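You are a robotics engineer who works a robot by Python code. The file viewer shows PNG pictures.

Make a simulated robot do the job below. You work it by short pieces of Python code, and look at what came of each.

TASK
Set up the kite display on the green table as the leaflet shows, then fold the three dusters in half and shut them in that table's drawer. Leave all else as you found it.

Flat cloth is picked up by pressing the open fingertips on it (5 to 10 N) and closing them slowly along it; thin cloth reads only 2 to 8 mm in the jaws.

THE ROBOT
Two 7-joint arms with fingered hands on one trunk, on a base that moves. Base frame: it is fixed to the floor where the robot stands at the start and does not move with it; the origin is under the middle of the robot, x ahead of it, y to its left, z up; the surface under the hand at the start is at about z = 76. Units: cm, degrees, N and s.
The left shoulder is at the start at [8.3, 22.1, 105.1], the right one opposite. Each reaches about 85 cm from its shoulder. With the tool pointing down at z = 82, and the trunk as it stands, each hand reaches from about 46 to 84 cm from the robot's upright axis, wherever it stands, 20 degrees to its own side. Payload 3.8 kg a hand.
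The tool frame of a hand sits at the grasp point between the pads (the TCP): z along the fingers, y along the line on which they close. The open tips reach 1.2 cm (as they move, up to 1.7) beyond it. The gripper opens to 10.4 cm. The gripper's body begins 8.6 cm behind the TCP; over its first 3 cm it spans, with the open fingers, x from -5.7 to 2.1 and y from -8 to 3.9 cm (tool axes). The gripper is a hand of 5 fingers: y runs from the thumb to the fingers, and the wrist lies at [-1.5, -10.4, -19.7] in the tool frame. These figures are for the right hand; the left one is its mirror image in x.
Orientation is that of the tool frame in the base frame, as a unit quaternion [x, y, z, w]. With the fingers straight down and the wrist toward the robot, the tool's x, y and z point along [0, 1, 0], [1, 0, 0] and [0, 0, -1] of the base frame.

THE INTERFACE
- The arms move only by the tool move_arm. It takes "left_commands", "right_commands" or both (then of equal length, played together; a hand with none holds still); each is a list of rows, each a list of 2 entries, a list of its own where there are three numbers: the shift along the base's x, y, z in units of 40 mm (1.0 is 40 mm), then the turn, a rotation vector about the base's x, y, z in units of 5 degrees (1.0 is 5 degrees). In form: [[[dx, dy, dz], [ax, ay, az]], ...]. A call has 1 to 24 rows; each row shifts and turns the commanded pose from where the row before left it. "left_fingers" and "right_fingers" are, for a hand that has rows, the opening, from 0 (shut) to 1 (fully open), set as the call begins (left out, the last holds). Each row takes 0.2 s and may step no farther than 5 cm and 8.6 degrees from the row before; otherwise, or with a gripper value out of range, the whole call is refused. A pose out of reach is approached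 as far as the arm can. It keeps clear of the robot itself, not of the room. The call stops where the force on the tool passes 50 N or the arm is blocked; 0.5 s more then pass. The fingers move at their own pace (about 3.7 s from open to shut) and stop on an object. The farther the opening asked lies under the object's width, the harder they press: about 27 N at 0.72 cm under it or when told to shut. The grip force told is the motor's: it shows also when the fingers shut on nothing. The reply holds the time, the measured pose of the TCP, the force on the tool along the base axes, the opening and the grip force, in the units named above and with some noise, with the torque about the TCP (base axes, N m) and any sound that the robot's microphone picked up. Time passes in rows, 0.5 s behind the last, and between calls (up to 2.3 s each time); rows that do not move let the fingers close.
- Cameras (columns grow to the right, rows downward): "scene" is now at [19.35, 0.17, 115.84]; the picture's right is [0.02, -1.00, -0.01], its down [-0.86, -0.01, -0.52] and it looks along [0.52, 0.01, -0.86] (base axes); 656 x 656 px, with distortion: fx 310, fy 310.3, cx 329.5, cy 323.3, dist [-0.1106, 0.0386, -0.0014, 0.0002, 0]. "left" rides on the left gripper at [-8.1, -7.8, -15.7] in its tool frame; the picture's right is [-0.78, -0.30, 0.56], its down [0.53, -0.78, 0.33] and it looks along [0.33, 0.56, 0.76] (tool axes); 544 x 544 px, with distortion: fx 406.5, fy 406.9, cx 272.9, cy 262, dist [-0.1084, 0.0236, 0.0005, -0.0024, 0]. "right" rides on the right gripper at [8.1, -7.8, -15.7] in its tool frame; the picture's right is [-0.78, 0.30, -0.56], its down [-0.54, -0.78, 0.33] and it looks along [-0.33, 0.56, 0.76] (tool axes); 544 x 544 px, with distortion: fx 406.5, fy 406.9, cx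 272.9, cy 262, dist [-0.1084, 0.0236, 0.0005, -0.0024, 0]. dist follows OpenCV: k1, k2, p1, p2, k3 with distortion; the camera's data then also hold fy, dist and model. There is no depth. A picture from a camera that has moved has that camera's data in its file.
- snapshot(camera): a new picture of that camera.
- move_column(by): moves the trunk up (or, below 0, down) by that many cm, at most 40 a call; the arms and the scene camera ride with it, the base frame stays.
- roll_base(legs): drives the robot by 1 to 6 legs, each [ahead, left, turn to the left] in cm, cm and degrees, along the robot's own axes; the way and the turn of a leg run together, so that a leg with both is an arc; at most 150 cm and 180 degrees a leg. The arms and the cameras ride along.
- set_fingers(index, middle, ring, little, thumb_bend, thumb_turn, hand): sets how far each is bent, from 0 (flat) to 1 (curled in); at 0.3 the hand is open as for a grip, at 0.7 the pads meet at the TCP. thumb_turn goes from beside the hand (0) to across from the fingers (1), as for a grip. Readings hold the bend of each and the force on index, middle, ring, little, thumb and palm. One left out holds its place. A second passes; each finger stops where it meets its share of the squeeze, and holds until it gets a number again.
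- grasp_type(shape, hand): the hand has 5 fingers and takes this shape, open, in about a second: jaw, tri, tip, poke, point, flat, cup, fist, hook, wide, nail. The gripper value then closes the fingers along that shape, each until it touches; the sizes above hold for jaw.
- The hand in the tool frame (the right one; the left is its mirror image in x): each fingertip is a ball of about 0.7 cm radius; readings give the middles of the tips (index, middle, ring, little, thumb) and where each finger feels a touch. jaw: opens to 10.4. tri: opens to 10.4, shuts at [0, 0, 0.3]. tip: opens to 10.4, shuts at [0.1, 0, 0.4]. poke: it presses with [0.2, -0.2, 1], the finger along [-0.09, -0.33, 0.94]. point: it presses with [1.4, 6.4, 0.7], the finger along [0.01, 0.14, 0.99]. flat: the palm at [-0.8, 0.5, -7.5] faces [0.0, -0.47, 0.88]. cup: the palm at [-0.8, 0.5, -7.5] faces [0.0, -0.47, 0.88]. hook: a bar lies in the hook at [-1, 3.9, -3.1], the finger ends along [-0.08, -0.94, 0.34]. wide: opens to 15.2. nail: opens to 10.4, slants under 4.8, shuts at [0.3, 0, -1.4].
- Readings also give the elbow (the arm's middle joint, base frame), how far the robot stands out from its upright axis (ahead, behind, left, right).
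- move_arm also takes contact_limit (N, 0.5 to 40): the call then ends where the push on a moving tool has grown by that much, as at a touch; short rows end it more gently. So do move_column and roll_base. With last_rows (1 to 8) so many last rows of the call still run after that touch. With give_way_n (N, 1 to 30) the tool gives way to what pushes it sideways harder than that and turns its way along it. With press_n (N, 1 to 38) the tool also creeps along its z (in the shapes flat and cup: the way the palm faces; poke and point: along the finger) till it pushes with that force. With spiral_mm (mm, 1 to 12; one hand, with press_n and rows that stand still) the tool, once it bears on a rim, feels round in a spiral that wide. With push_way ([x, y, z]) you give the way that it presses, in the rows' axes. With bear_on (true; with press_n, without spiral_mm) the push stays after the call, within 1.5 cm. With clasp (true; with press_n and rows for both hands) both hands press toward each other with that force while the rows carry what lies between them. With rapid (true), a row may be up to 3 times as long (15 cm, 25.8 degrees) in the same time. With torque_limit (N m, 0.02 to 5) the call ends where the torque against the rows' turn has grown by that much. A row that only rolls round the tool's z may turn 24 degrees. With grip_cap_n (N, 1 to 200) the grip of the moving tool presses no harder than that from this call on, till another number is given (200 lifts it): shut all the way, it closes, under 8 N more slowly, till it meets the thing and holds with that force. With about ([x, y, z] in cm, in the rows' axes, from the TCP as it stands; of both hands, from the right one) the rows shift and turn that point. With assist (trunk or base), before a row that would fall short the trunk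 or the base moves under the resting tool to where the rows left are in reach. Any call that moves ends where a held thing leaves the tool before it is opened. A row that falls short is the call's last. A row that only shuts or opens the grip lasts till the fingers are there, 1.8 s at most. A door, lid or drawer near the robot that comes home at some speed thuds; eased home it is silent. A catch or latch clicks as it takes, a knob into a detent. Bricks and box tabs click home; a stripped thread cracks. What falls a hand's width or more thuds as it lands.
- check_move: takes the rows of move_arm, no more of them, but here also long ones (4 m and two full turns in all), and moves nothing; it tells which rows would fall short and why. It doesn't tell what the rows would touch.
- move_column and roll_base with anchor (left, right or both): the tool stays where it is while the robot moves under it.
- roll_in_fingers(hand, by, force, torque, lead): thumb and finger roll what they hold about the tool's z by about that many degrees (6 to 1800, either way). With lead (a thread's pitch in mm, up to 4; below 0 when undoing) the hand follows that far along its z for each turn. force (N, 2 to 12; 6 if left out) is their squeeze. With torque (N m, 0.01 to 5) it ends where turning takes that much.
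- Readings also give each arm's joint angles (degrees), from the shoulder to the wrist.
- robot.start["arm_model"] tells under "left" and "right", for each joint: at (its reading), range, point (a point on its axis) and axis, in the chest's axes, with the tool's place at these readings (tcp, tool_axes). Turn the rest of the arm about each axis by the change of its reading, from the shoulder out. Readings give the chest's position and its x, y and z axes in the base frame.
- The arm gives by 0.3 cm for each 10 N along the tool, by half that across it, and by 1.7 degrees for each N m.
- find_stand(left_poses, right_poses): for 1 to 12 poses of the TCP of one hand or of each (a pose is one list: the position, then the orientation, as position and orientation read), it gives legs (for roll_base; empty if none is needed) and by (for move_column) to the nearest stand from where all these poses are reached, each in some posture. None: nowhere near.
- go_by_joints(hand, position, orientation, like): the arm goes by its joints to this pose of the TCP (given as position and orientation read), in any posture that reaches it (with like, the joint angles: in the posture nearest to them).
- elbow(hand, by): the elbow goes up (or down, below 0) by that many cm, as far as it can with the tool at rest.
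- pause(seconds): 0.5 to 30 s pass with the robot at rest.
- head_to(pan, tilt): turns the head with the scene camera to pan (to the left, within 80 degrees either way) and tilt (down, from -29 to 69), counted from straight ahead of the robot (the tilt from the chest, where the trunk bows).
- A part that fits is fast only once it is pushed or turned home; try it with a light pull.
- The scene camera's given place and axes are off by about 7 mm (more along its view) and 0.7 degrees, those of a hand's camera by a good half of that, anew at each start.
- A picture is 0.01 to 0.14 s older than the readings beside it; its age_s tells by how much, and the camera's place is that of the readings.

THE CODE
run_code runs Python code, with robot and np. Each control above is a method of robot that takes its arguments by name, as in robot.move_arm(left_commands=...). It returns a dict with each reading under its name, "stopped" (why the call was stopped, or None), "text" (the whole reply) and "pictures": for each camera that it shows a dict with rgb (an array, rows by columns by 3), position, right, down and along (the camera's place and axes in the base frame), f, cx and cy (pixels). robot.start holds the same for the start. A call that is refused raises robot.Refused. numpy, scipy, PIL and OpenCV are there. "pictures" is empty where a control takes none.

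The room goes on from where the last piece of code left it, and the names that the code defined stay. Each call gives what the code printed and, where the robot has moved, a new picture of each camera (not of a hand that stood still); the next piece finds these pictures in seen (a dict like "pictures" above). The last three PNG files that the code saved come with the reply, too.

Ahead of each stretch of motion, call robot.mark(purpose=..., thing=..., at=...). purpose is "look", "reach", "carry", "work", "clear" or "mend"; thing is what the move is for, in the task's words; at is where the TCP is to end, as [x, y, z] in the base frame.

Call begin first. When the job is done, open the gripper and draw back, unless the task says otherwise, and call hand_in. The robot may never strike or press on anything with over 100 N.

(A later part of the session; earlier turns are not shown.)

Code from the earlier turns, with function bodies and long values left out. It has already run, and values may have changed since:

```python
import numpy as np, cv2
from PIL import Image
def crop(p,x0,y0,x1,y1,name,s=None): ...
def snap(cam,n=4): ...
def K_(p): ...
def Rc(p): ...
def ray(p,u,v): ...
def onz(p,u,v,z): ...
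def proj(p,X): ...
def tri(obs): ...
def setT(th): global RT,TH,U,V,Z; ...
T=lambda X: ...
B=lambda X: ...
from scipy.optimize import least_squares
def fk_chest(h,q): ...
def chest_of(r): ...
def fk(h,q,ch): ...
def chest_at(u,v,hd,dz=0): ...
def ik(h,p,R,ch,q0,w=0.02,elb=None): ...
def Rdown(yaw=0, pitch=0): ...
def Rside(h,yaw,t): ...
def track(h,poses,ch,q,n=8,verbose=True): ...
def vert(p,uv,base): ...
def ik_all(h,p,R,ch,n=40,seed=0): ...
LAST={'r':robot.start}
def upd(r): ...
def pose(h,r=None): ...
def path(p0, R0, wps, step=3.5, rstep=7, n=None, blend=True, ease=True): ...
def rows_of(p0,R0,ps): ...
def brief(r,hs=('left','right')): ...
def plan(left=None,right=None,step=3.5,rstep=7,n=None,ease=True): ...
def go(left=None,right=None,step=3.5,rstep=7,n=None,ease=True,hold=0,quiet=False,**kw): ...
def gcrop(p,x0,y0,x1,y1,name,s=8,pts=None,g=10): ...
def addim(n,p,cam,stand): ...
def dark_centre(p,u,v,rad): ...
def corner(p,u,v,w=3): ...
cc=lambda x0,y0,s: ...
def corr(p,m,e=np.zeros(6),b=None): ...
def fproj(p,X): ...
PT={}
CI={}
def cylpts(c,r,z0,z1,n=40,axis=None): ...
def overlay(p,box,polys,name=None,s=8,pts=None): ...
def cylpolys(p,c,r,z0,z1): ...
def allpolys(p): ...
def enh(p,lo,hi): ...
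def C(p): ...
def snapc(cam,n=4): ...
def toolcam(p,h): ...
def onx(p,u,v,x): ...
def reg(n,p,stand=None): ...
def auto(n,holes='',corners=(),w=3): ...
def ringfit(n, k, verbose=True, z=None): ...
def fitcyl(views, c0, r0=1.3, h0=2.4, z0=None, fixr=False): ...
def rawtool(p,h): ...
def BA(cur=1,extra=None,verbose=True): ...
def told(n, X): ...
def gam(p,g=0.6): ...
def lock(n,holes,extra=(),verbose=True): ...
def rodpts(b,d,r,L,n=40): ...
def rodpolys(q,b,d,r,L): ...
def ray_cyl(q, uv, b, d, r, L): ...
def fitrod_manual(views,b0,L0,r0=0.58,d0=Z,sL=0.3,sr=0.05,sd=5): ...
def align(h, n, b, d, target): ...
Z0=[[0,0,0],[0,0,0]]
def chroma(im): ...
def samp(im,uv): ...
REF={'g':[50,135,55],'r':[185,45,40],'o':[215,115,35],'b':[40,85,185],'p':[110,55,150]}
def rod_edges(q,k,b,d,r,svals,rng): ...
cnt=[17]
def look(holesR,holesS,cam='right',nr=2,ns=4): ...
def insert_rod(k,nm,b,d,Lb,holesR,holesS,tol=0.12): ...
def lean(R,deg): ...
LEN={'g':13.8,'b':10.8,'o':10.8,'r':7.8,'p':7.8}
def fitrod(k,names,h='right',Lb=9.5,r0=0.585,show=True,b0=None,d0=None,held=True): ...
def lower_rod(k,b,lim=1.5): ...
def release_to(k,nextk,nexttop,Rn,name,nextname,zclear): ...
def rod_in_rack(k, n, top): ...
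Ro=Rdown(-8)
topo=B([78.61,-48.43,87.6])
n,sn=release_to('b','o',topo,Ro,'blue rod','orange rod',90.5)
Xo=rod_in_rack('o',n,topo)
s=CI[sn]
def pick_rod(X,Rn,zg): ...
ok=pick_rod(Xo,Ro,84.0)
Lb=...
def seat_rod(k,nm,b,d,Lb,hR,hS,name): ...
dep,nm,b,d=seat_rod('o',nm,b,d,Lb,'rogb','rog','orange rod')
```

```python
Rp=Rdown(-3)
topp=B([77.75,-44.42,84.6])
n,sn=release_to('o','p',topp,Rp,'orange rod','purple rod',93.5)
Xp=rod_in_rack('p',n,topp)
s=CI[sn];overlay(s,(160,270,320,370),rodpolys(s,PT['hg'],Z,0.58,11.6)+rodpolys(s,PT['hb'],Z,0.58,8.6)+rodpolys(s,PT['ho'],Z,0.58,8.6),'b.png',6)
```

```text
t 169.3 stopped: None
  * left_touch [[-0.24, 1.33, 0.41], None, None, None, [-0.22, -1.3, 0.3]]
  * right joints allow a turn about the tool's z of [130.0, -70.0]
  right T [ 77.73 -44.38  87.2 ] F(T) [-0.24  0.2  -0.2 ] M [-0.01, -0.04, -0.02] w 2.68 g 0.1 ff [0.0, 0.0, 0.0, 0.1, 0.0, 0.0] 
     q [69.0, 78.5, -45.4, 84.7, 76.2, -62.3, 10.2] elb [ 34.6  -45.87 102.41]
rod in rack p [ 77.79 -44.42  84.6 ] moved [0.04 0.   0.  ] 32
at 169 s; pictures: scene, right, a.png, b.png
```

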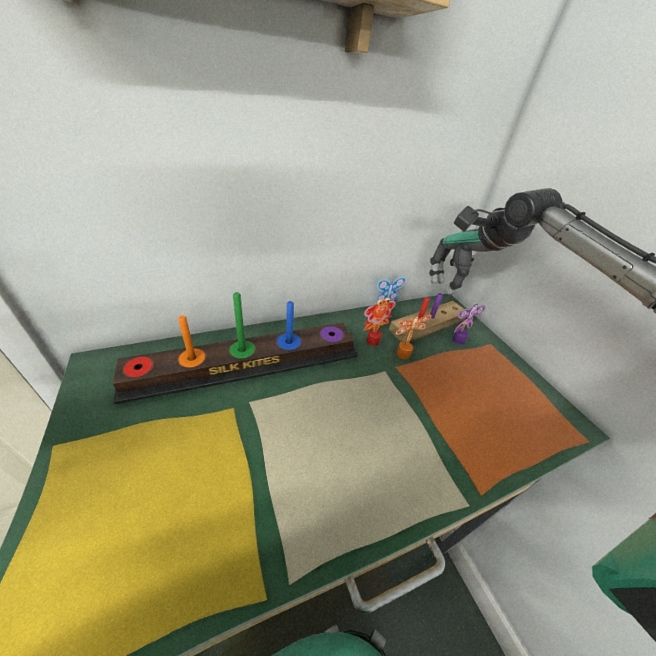

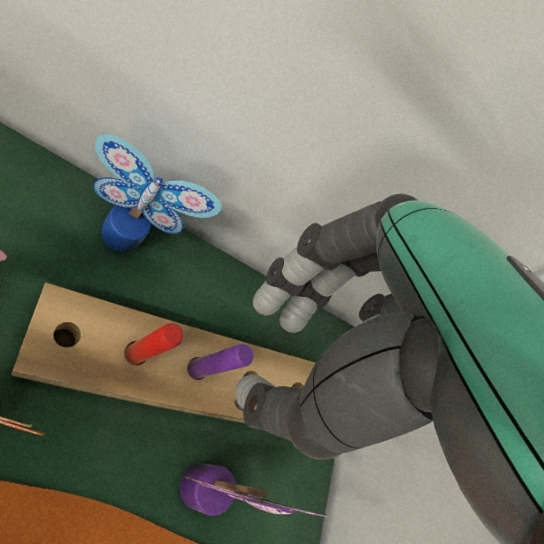

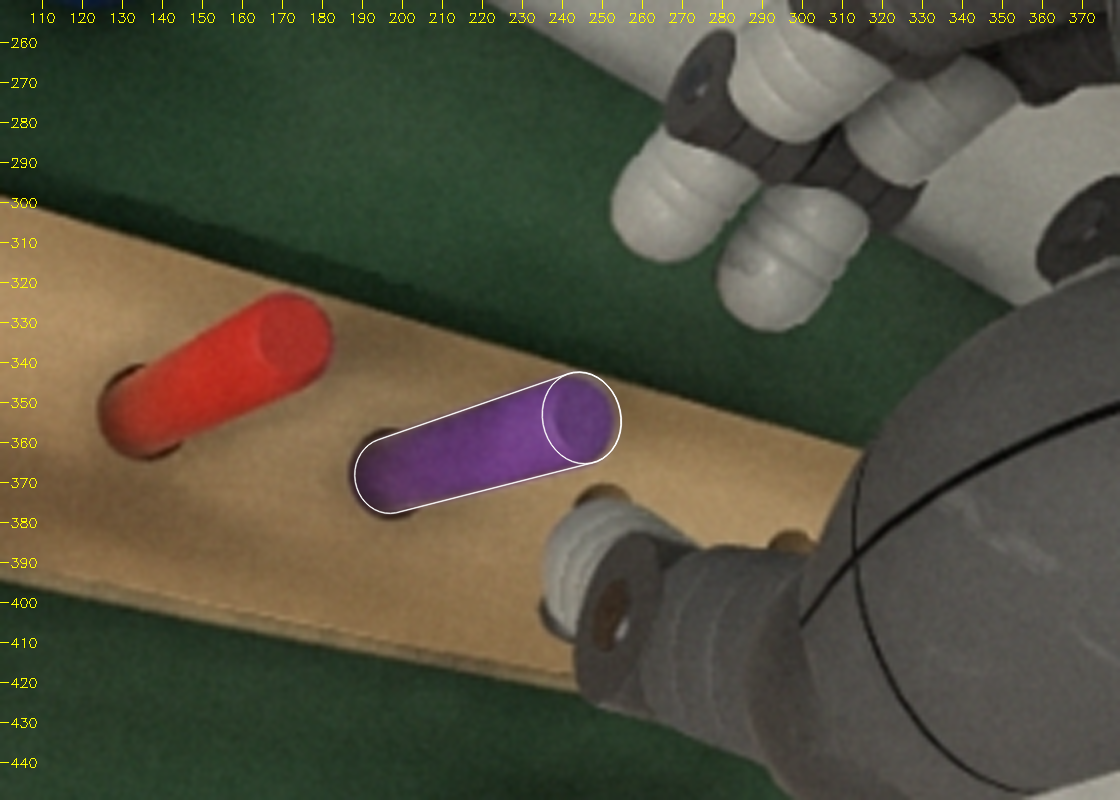

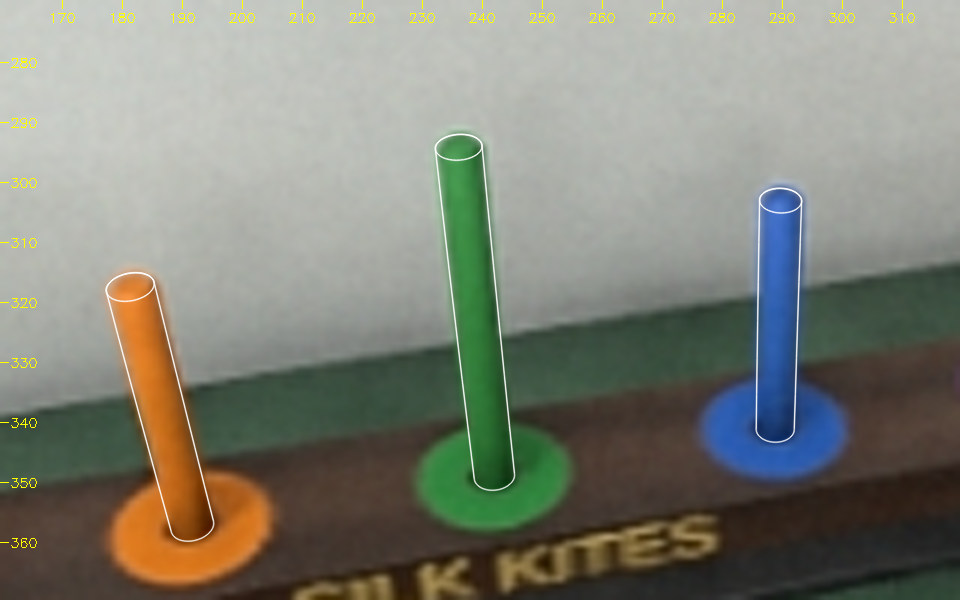

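```python
topr=onz(CI[n],*cc(100,250,4)(293,340),84.6);print(T(topr))
ok=pick_rod(Xp,Rp,82.4)
if ok:
    P_,R_=pose('right');Lb=P_[2]-76.8
    tgt=PT['hp']+[0,0,Lb+1.0];Rh=Rdown(2,1)
    robot.mark(purpose="carry",thing="purple rod",at=(PT['hp']+[0,0,Lb-2.2]).tolist())
    r=go(right=[(P_+[0,0,2.6],R_)],step=1.0,quiet=True)
    r=go(right=[(P_+[0,0,9],R_),(P_+B([0.3,3,11]),R_),(B([77.8,-22,93.4]),Rh),(tgt+[0,0,5],Rh),(tgt,Rh)],step=3.2)
    print(r['right_fingertips'])
    nm=look('gbp','rog');b,d=fitrod('p',nm,Lb=Lb)
```

```text
[ 77.04 -40.53  84.6 ]
t 172.4 stopped: None
  * left_mean force [-0.46, -0.18, 0.32]
  * left_touch [[-0.19, 1.29, 0.31], None, None, None, [-0.12, -1.32, 0.27]]
  * right_mean force [-0.2, -0.07, 0.2]
  * right_touch [[0.55, 0.39, 0.43], [-0.51, 0.37, 0.34], None, None, [-0.01, -0.57, 0.4]]
  * right joints allow a turn about the tool's z of [130.0, -70.0]
  right T [ 77.75 -44.44  82.41] F(T) [-0.13 -0.06  0.2 ] M [0.01, -0.02, 0.0] w 0.22 g 4.8 ff [2.7, 3.2, 0.0, 0.1, 5.5, 0.1] 
     q [68.4, 79.4, -52.6, 84.6, 76.7, -54.5, 11.4] elb [ 34.25 -45.95 101.99]
[[0.86, 0.81, 0.5], [-0.98, 0.8, 0.43], [-2.4, -0.7, -6.22], [-3.62, -0.74, -6.74], [0.0, -1.14, 0.23]]
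t 176.8 stopped: None
  * left_touch [[-0.23, 1.33, 0.46], None, None, None, [-0.24, -1.29, 0.22]]
  * right_touch [[0.41, 0.37, 0.39], [-0.46, 0.37, 0.36], None, None, [-0.08, -0.47, 0.36]]
  * right joints allow a turn about the tool's z of [150.0, -180.0]
  right T [ 76.9  -19.8   85.58] F(T) [-0.32  0.02 -0.1 ] M [0.01, -0.03, -0.01] w 0.15 g 5.0 ff [3.1, 3.8, 0.0, 0.0, 5.4, 0.0] 
     q [75.0, 63.0, -55.1, 109.2, 54.6, -73.1, 43.5] elb [ 41.   -42.15  99.12]
[[0.92, 0.7, 0.39], [-0.98, 0.8, 0.43], [-2.49, -0.47, -6.38], [-3.62, -0.57, -6.83], [0.0, -1.14, 0.23]]
ring g not found
r39 lock 2 [-0.07  0.03 -0.04] [ 0.    0.04 -0.01] res 0.010747420639660278
s39 lock 3 [-0.   -0.   -0.01] [-0.01  0.01 -0.  ] res 0.07645227946886735
rod p foot-hole [0.19 0.22 0.87] tilt [-5.26  3.25] r [0.56 0.55] n [19, 27] med 0.42 pinch [ 0.37 -0.23  0.03]
at 177 s; pictures: scene, right, a.png
```

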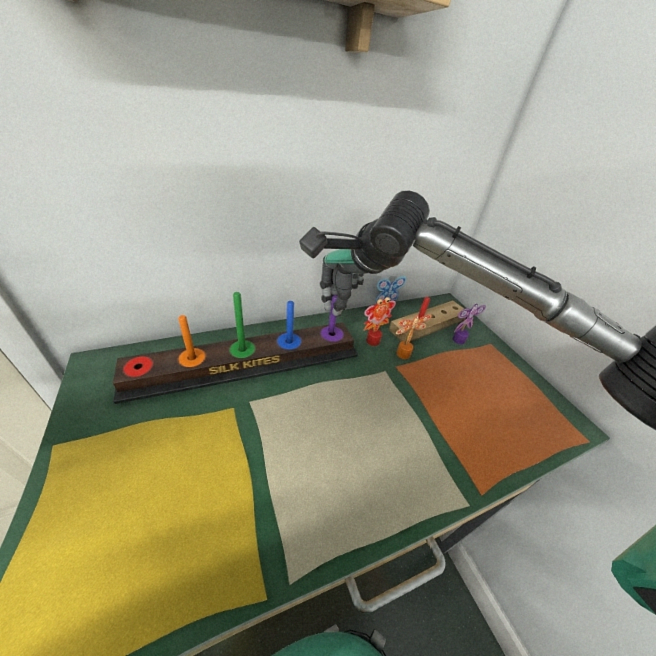

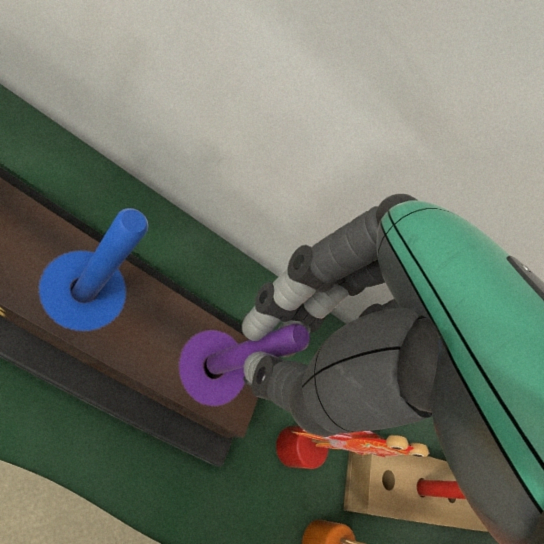

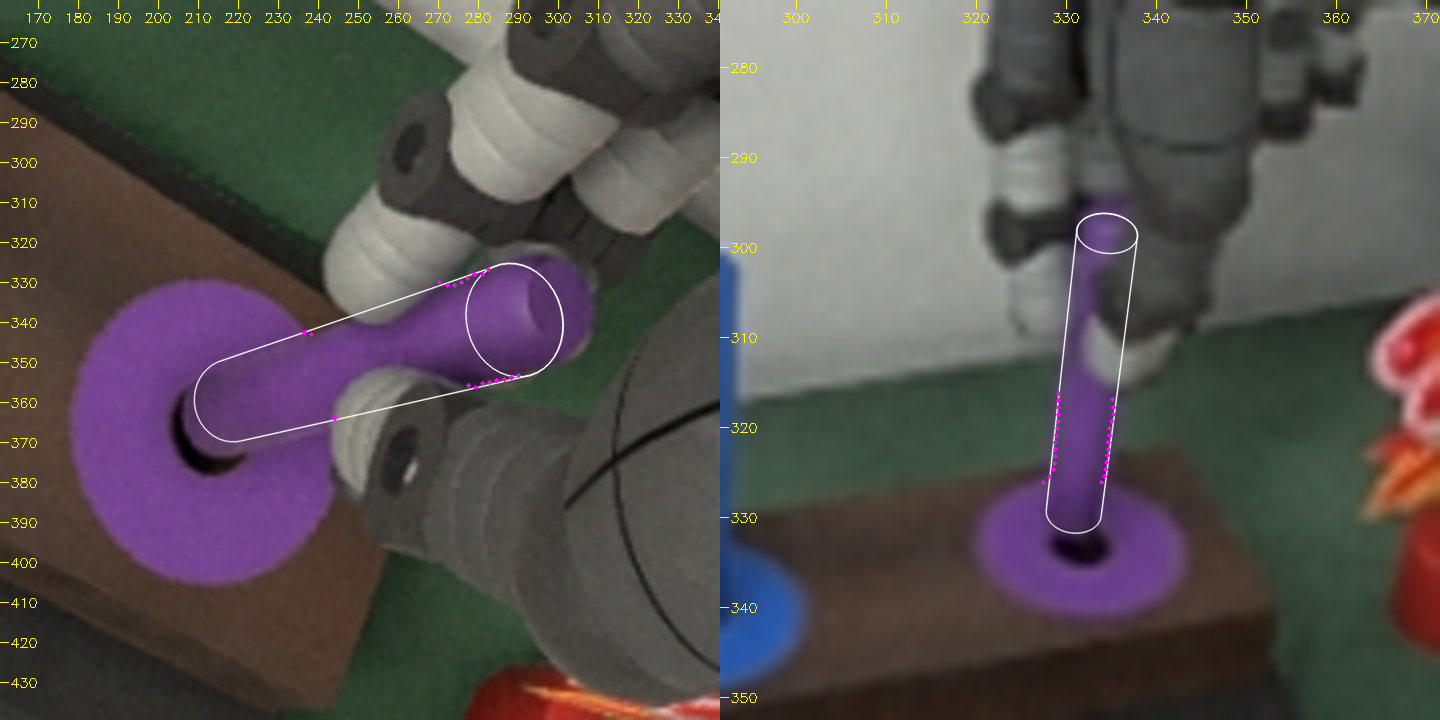

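```python
gcrop(gam(CI[nm[0]],0.8),190,310,320,390,'a.png',10);gcrop(gam(CI[nm[1]],0.8),315,288,350,345,'b.png',16)
```

```text
at 177 s; pictures: a.png, b.png
```

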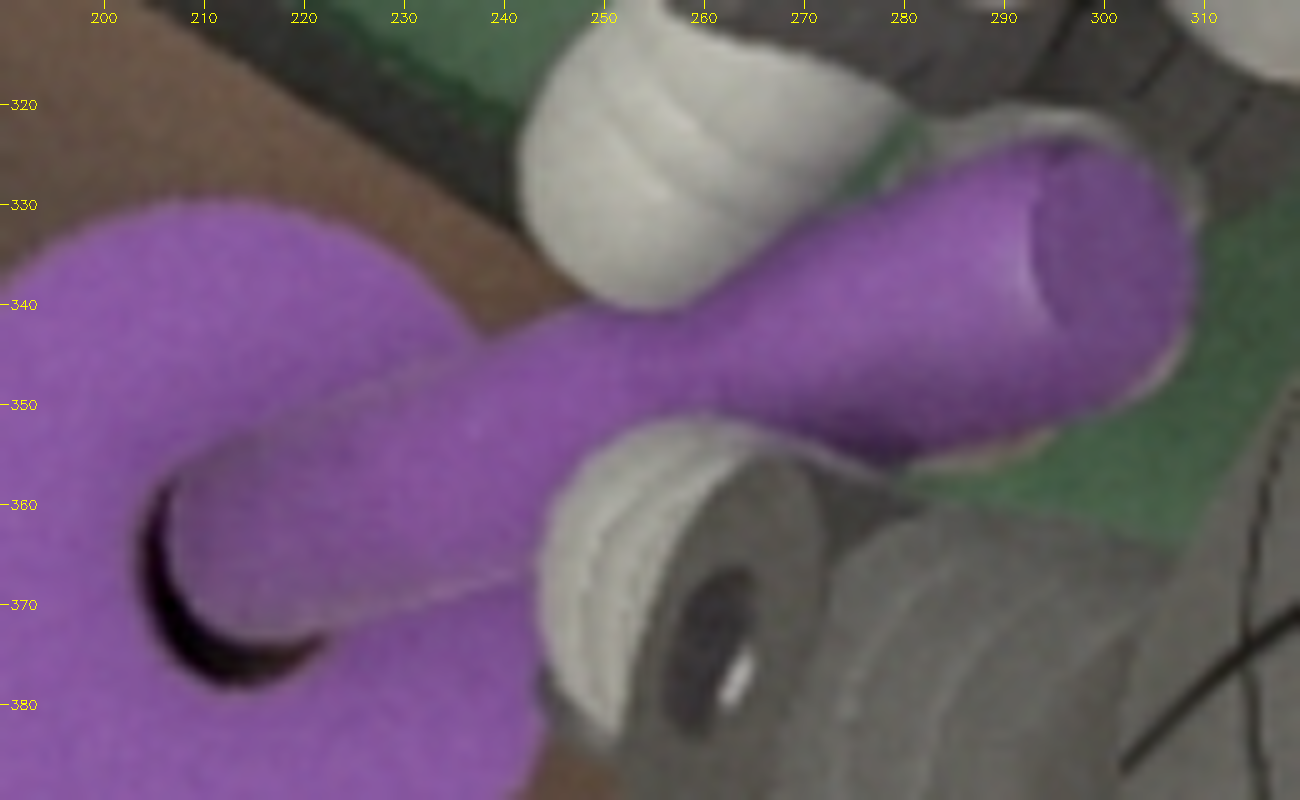

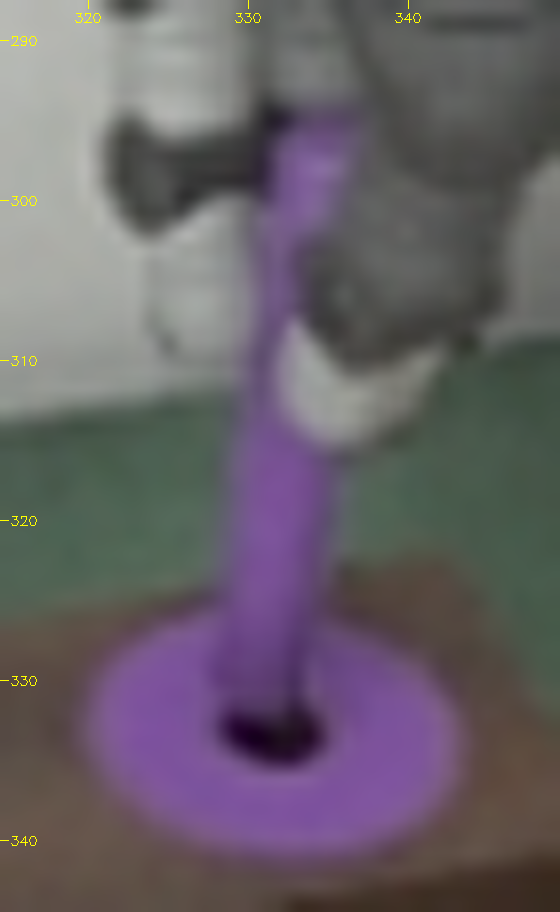

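```python
ca=cc(190,310,10);cb=cc(315,288,16)
A_=[ca(*p) for p in [(180,480),(168,550),(195,612),(260,643),(330,632),(430,597),(520,567),(240,432),(400,368),(500,337),(570,306),(870,200),(970,158),(1060,136),(1140,170),(1195,270),(1170,365),(1090,415),(930,456)]]
B_=[cb(*p) for p in [(232,480),(225,570),(213,660),(338,490),(325,580),(308,670),(255,714),(272,180),(258,300),(320,103)]]
P_,R_=pose('right')
b,d,rr,L,res=fitrod_manual([(CI[nm[0]],A_,0.02),(CI[nm[1]],B_,0.05)],P_-[0,0,Lb],7.65,r0=0.585,sL=0.05,sr=0.01)
print('foot-hole',T(b-PT['hp']),'tilt',np.degrees(T(d))[:2],rr,L,res.round(1),'pinch',R_.T@(told(nm[0],b+d*(P_[2]-b[2]))-P_))
a=overlay(CI[nm[0]],(170,270,350,450),rodpolys(CI[nm[0]],b,d,rr,L),None,4);a2=overlay(CI[nm[1]],(292,273,372,353),rodpolys(CI[nm[1]],b,d,rr,L),None,9);Image.fromarray(np.hstack([a,a2])).save('a.png')
```

```text
foot-hole [-0.2   0.41  1.16] tilt [-0.81  0.29] 0.5818017930713024 7.6716936068106465 [-0.4 -0.3  0.4  0.3  1.4 -0.5 -1.8  0.1  1.2 -0.4  0.7 -0.7  0.1 -1.2
 -0.6  1.  -0.3  0.2 -0.7  0.7 -0.4 -0.4  0.3  0.4 -0.4  1.2  0.4  0.1
  2.4 -0.3  0.4 -0.2 -0. ] pinch [ 0.27 -0.18 -0.05]
at 177 s; pictures: a.png
```

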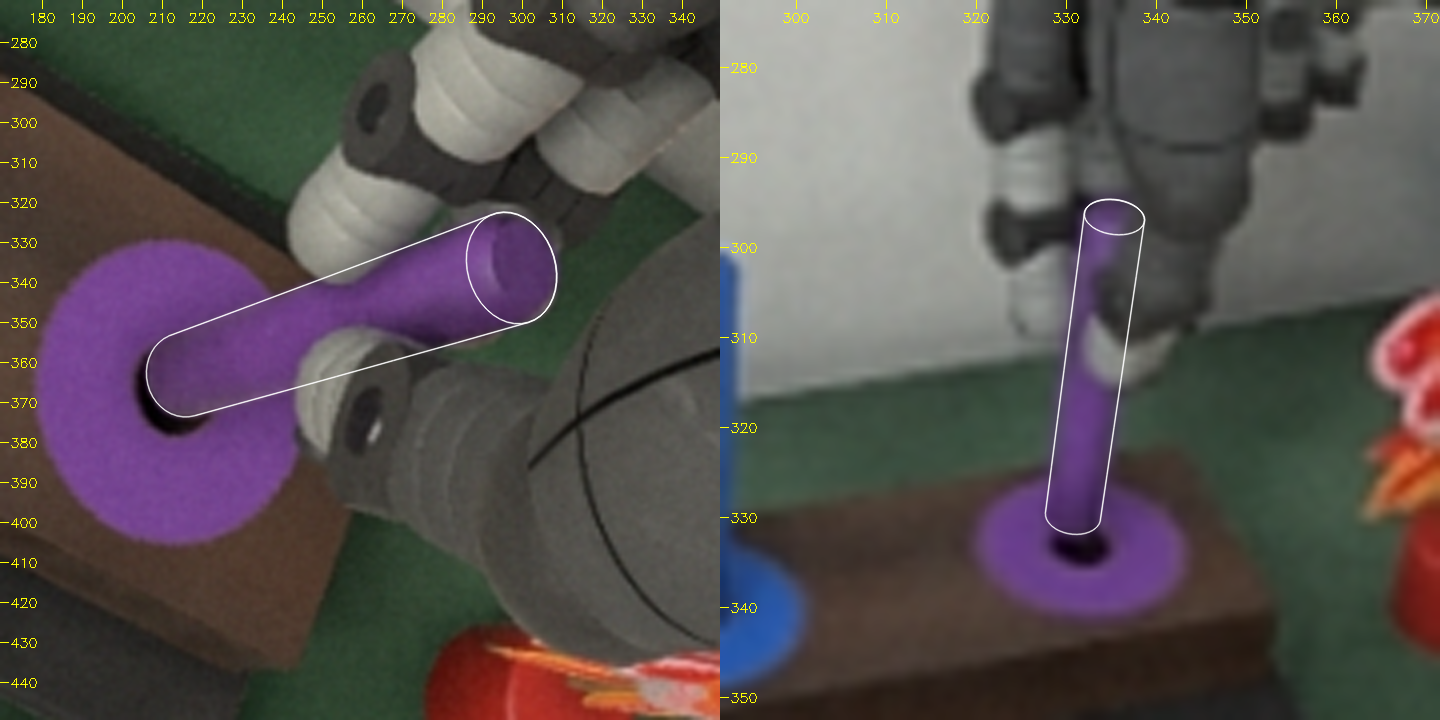

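```python
print(fproj(CI[nm[1]],PT['hp']),fproj(CI[nm[1]],PT['hb']),fproj(CI[nm[1]],PT['hr']),dark_centre(CI[nm[1]],*fproj(CI[nm[1]],PT['hr'])[0],6))
print(fproj(CI[nm[1]],P_+np.array(LAST['r']['right_fingertips'])[[0,4]]@R_.T))
def ring_centroid(q,k):
    # centre of a ring in the scene picture by its colour outline (left/right and top/bottom limits on the plane)
    X=PT['h'+k].copy();ref=chroma(np.array(REF[k]));im=q['rgb'].astype(float);pts=[]
    for a in np.linspace(0,2*np.pi,72,endpoint=False):
        dd=np.array([np.cos(a),np.sin(a),0]);rs=np.linspace(1.5,2.75,51);c=samp(im,fproj(q,X+rs[:,None]*dd))
        cin,cout=c[:5].mean(0),c[-4:].mean(0)
        if np.linalg.norm(chroma(cin)-ref)>0.13 or not(cout[0]>cout[2] and np.linalg.norm(chroma(cout)-ref)>0.13 and cout.max()<120): continue
        dv=cout-cin;al=np.clip((c-cin)@dv/(dv@dv),0,1);pts.append((X+(1.5+(1-al).sum()*0.025)*dd)[:2])
    pts=np.array(pts);s=least_squares(lambda c:np.linalg.norm(pts-c[:2],axis=1)-c[2],[X[0],X[1],2.15],loss='cauchy',f_scale=0.04)
    return np.r_[s.x[:2],X[2]],s.x[2],len(pts)
for k in 'rogbp':
    for n_ in nm:
        try: X,rad,m=ring_centroid(CI[n_],k);print(n_,k,T(X-PT['h'+k]),round(rad,2),m)
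        except Exception as e: pass
```

```text
[[331.75 333.4 ]] [[288.78 340.67]] [[137.68 365.72]] (np.float64(137.63724671588363), np.float64(365.98247368986694))
[[328.42 306.24]
 [337.22 310.92]]
s39 r [-0.02 -0.    0.  ] 2.21 72
s39 o [ 0.   -0.01  0.  ] 2.23 66
s39 g [ 0.02 -0.01  0.  ] 2.22 66
r39 b [ 0.01 -0.01  0.  ] 2.22 64
s39 b [ 0.04 -0.01  0.  ] 2.21 62
r39 p [ 0.   -0.01  0.  ] 2.22 64
s39 p [ 0.07 -0.01  0.  ] 2.23 65
at 177 s; pictures: none, as the robot has not moved
```

```python
p1,R1=align('right',nm[0],b,d,PT['hp'])
robot.mark(purpose="work",thing="purple rod",at=(p1-[0,0,2.2]).tolist())
r=go(right=[(p1+[0,0,0.4],R1)],n=3,quiet=True);print(r['right_fingertips'])
nm=look('bp','rog',nr=2,ns=4);bb=PT['hp']+[0,0,pose('right')[0][2]-p1[2]]
a=overlay(CI[nm[0]],(180,310,320,410),rodpolys(CI[nm[0]],bb,Z,rr,L),None,7);a2=overlay(CI[nm[1]],(312,295,352,345),rodpolys(CI[nm[1]],bb,Z,rr,L),None,14);Image.fromarray(np.hstack([a,a2])).save('a.png')
```

```text
[[0.92, 0.7, 0.39], [-0.98, 0.8, 0.43], [-2.49, -0.47, -6.38], [-3.62, -0.57, -6.83], [0.0, -1.14, 0.23]]
r40 lock 2 [-0.06  0.06 -0.04] [ 0.02  0.04 -0.01] res 0.01624573649050376
s40 lock 3 [-0. -0. -0.] [-0.01  0.01 -0.  ] res 0.06763431881887527
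at 178 s; pictures: scene, right, a.png
```

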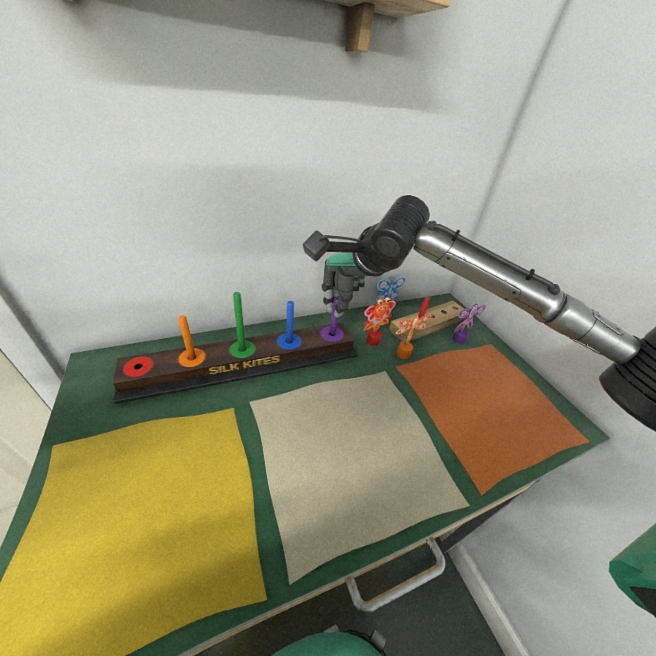

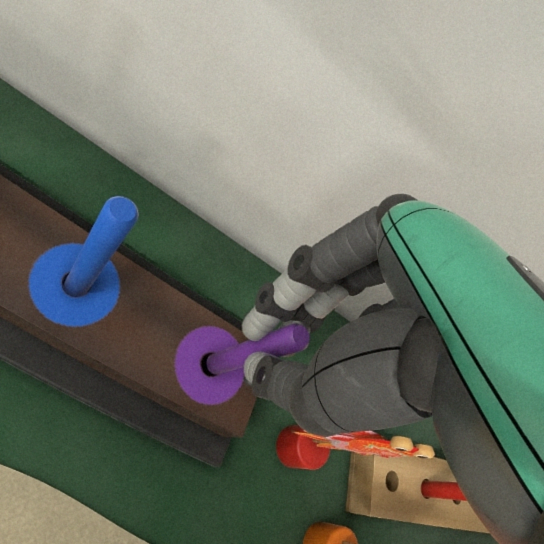

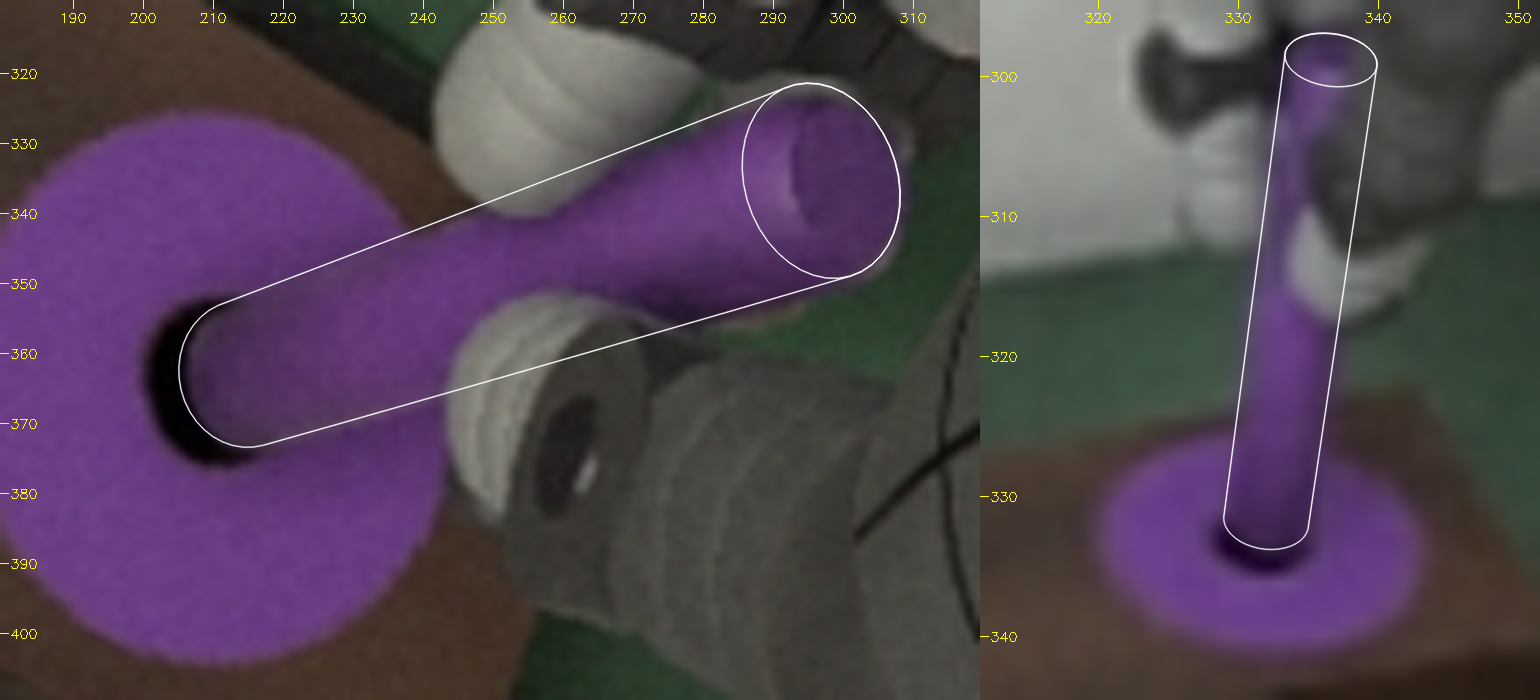

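```python
dep=lower_rod('p',bb+B([0.03,-0.04,0]))
if dep>1.8:
    Rr_=Rdown(0)
    P_,R_=pose('right')
    n,sn=release_to('p','r',topr,Rr_,'purple rod','red rod',89.5)
    Xr=rod_in_rack('r',n,topr)
    s=CI[sn];overlay(s,(160,270,360,370),sum([rodpolys(s,PT['h'+k],Z,0.58,LEN[k]-2.2) for k in 'ogbp'],[]),'b.png',6)
```

```text
depth 1.82 stopped in row 9 (right hand): the force on the tool changed by as much as was asked; the commanded pose now lies on the row's line, as far along as the tool got [[0.92, 0.7, 0.39], [-0.96, 0.72, 0.4], [-2.49, -0.47, -6.38], [-3.62, -0.57, -6.83], [0.0, -1.14, 0.23]] 5.3
t 184.5 stopped: None
  * left_touch [[-0.09, 1.26, 0.37], None, None, None, [-0.22, -1.34, 0.27]]
  * right joints allow a turn about the tool's z of [150.0, -80.0]
  right T [ 76.97 -40.59  87.19] F(T) [-0.08  0.35  0.1 ] M [-0.04, 0.0, -0.03] w 2.61 g 0.1 ff [0.0, 0.0, 0.0, 0.1, 0.0, 0.1] 
     q [68.7, 79.6, -46.2, 91.5, 75.6, -62.4, 13.6] elb [ 34.22 -46.03 102.62]
rod in rack r [ 77.01 -40.44  84.6 ] moved [-0.03  0.08  0.  ] 40
at 185 s; pictures: scene, right, a.png, b.png
```

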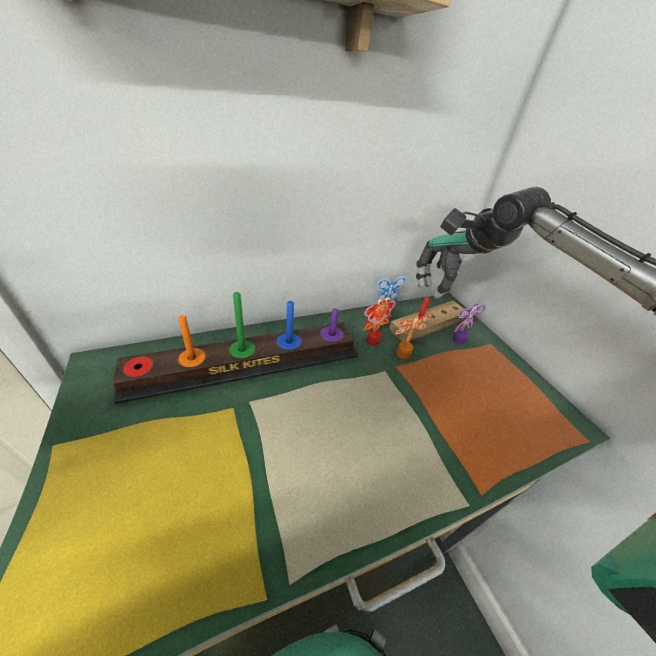

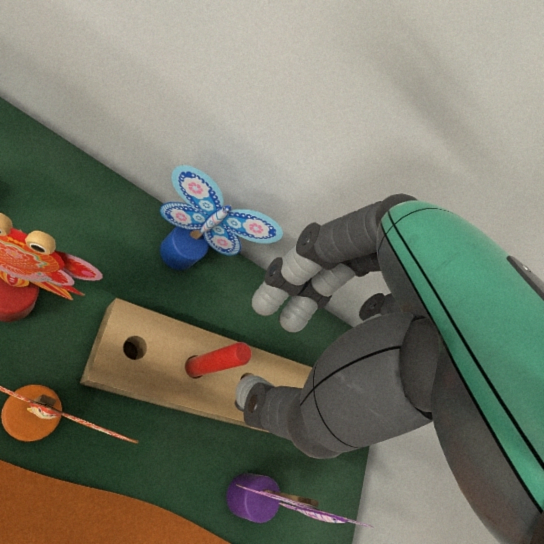

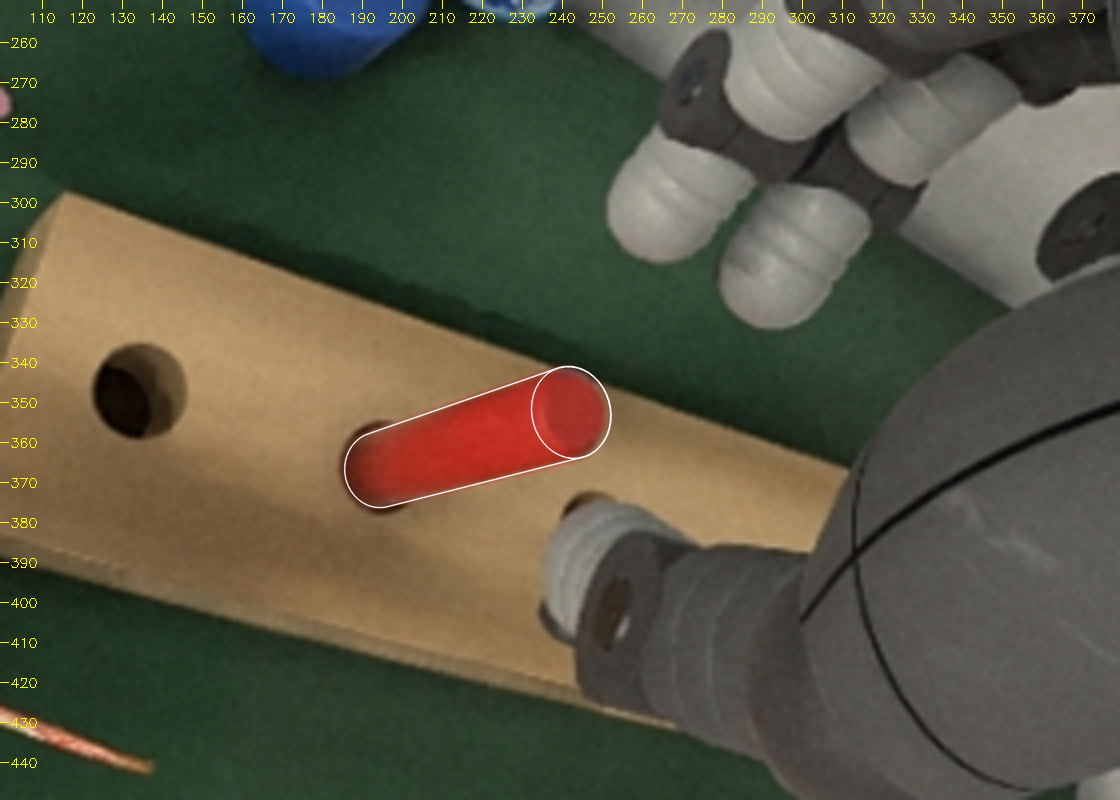

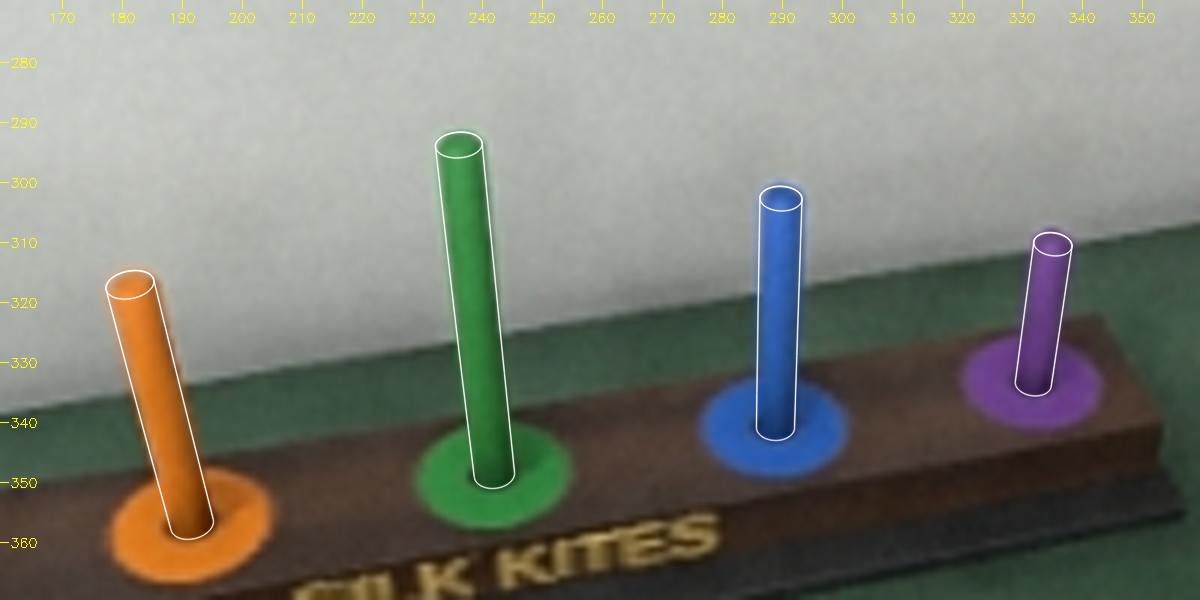

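```python
RK1=n
ok=pick_rod(Xr,Rr_,82.4)
if ok:
    P_,R_=pose('right');Lb=P_[2]-76.8
    tgt=PT['hr']+[0,0,Lb+0.9];Rh=Rdown(21,1)
    robot.mark(purpose="carry",thing="red rod",at=(PT['hr']+[0,0,Lb-2.2]).tolist())
    r=go(right=[(P_+[0,0,2.6],R_)],step=1.0,quiet=True)
    r=go(right=[(P_+[0,0,9.5],R_),(P_+B([-0.5,3,11.5]),R_),(B([73,-15,94.3]),Rdown(8,1)),(B([73,8,94]),Rh),(tgt+B([-0.5,0,5.5]),Rh),(tgt,Rh)],step=3.4)
    print(r['right_fingertips'])
    nm=look('rog','rogbp');b,d=fitrod('r',nm,Lb=Lb)
    gcrop(gam(CI[nm[0]],0.8),190,310,320,390,'b.png',10)
```

```text
t 187.7 stopped: None
  * left_mean force [-0.33, -0.01, -0.06]
  * left_touch [[-0.1, 1.34, 0.39], None, None, None, [-0.1, -1.23, 0.28]]
  * right_mean force [-0.28, 0.05, 0.01]
  * right_touch [[0.48, 0.58, 0.37], [-0.39, 0.53, 0.37], None, None, [-0.03, -0.36, 0.27]]
  * right joints allow a turn about the tool's z of [150.0, -90.0]
  right T [ 76.99 -40.41  82.5 ] F(T) [-0.24  0.2   0.  ] M [-0.01, -0.05, -0.02] w 0.28 g 4.5 ff [2.8, 2.9, 0.0, 0.1, 4.2, 0.1] 
     q [63.8, 79.6, -48.3, 91.5, 74.0, -55.6, 15.1] elb [ 33.88 -46.04 101.91]
[[0.88, 0.87, 0.37], [-0.82, 0.9, 0.38], [-2.48, -0.56, -6.09], [-3.68, -0.74, -6.71], [0.01, -1.02, 0.24]]
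t 193.7 stopped: None
  * left_touch [[0.01, 1.3, 0.42], None, None, None, [-0.07, -1.27, 0.32]]
  * right_touch [[0.51, 0.57, 0.42], [-0.42, 0.57, 0.42], None, None, [0.04, -0.29, 0.28]]
  * right joints allow a turn about the tool's z of [90.0, -100.0]
  right T [76.76 13.97 85.61] F(T) [-0.22 -0.02  0.  ] M [0.01, -0.01, 0.0] w 0.4 g 4.8 ff [3.0, 3.9, 0.0, 0.1, 5.2, 0.0] 
     q [87.9, 13.3, -69.4, 85.9, 43.4, -78.9, 48.5] elb [ 53.82 -20.55  97.79]
[[0.9, 1.0, 0.4], [-0.82, 0.9, 0.38], [-2.53, -0.41, -6.48], [-3.67, -0.56, -6.92], [-0.05, -0.92, 0.31]]
r42 lock 3 [-0.01  0.03  0.12] [-0.05 -0.04 -0.03] res 0.35572680408472485
ring b not found
ring p not found
s42 lock 3 [-0. -0. -0.] [ 0.    0.01 -0.01] res 0.1284509328539798
rod r foot-hole [0.05 0.12 0.99] tilt [0.68 1.15] r [0.59 0.58] n [22, 28] med 0.22 pinch [0.15 0.21 0.  ]
at 194 s; pictures: scene, right, a.png, b.png
```

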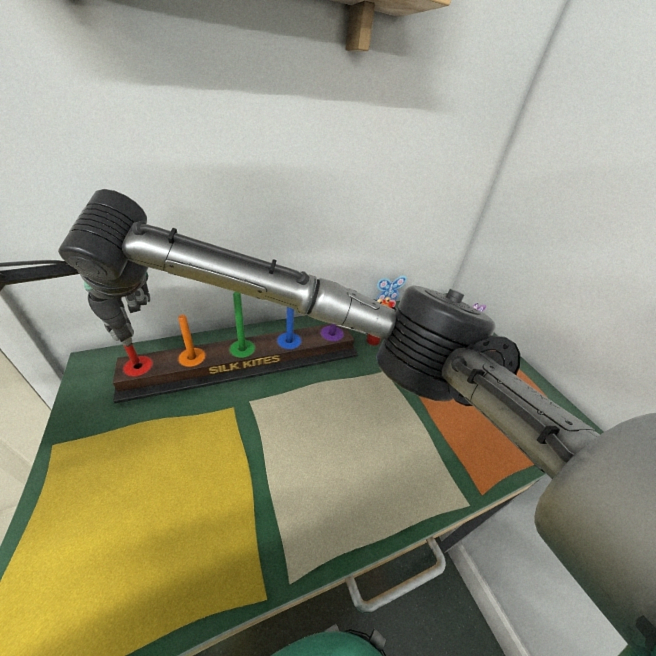

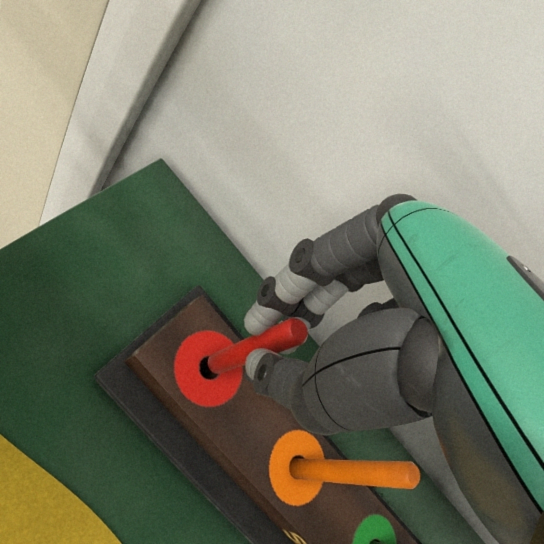

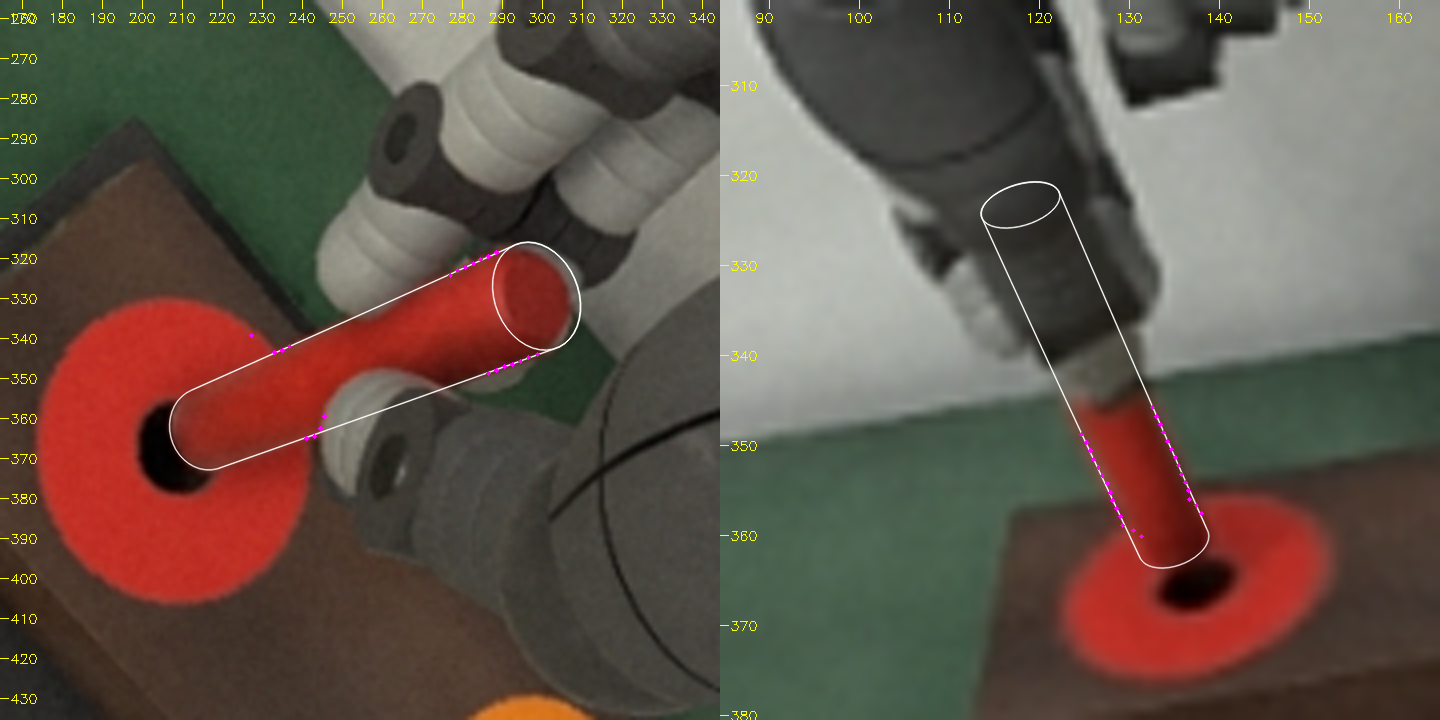

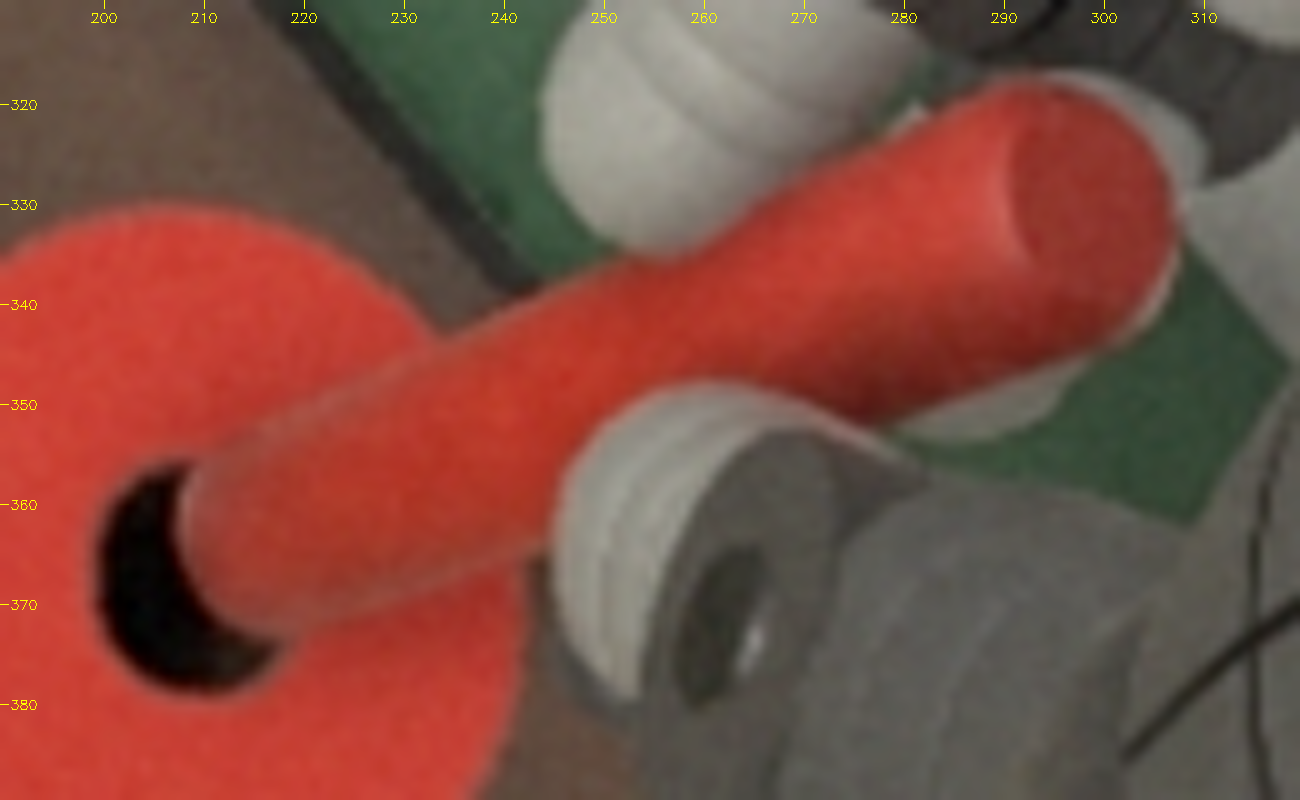

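```python
robot.mark(purpose="work",thing="red rod",at=(PT['hr']+[0,0,Lb-2.2]).tolist())
dep=lower_rod('r',b)
# kite places and headings from the earlier right-hand views
q=CI[RK1]
gcrop(q,0,150,400,544,'a.png',3,g=20)
gcrop(CI['r13'],10,180,440,530,'b.png',3,g=20)
```

```text
depth 2.01 stopped in row 11 (right hand): the force on the tool changed by as much as was asked; the commanded pose now lies on the row's line, as far along as the tool got [[0.9, 1.0, 0.4], [-0.82, 0.9, 0.38], [-2.53, -0.41, -6.48], [-3.67, -0.56, -6.92], [-0.05, -0.92, 0.31]] 5.0
at 196 s; pictures: scene, right, a.png, b.png
```

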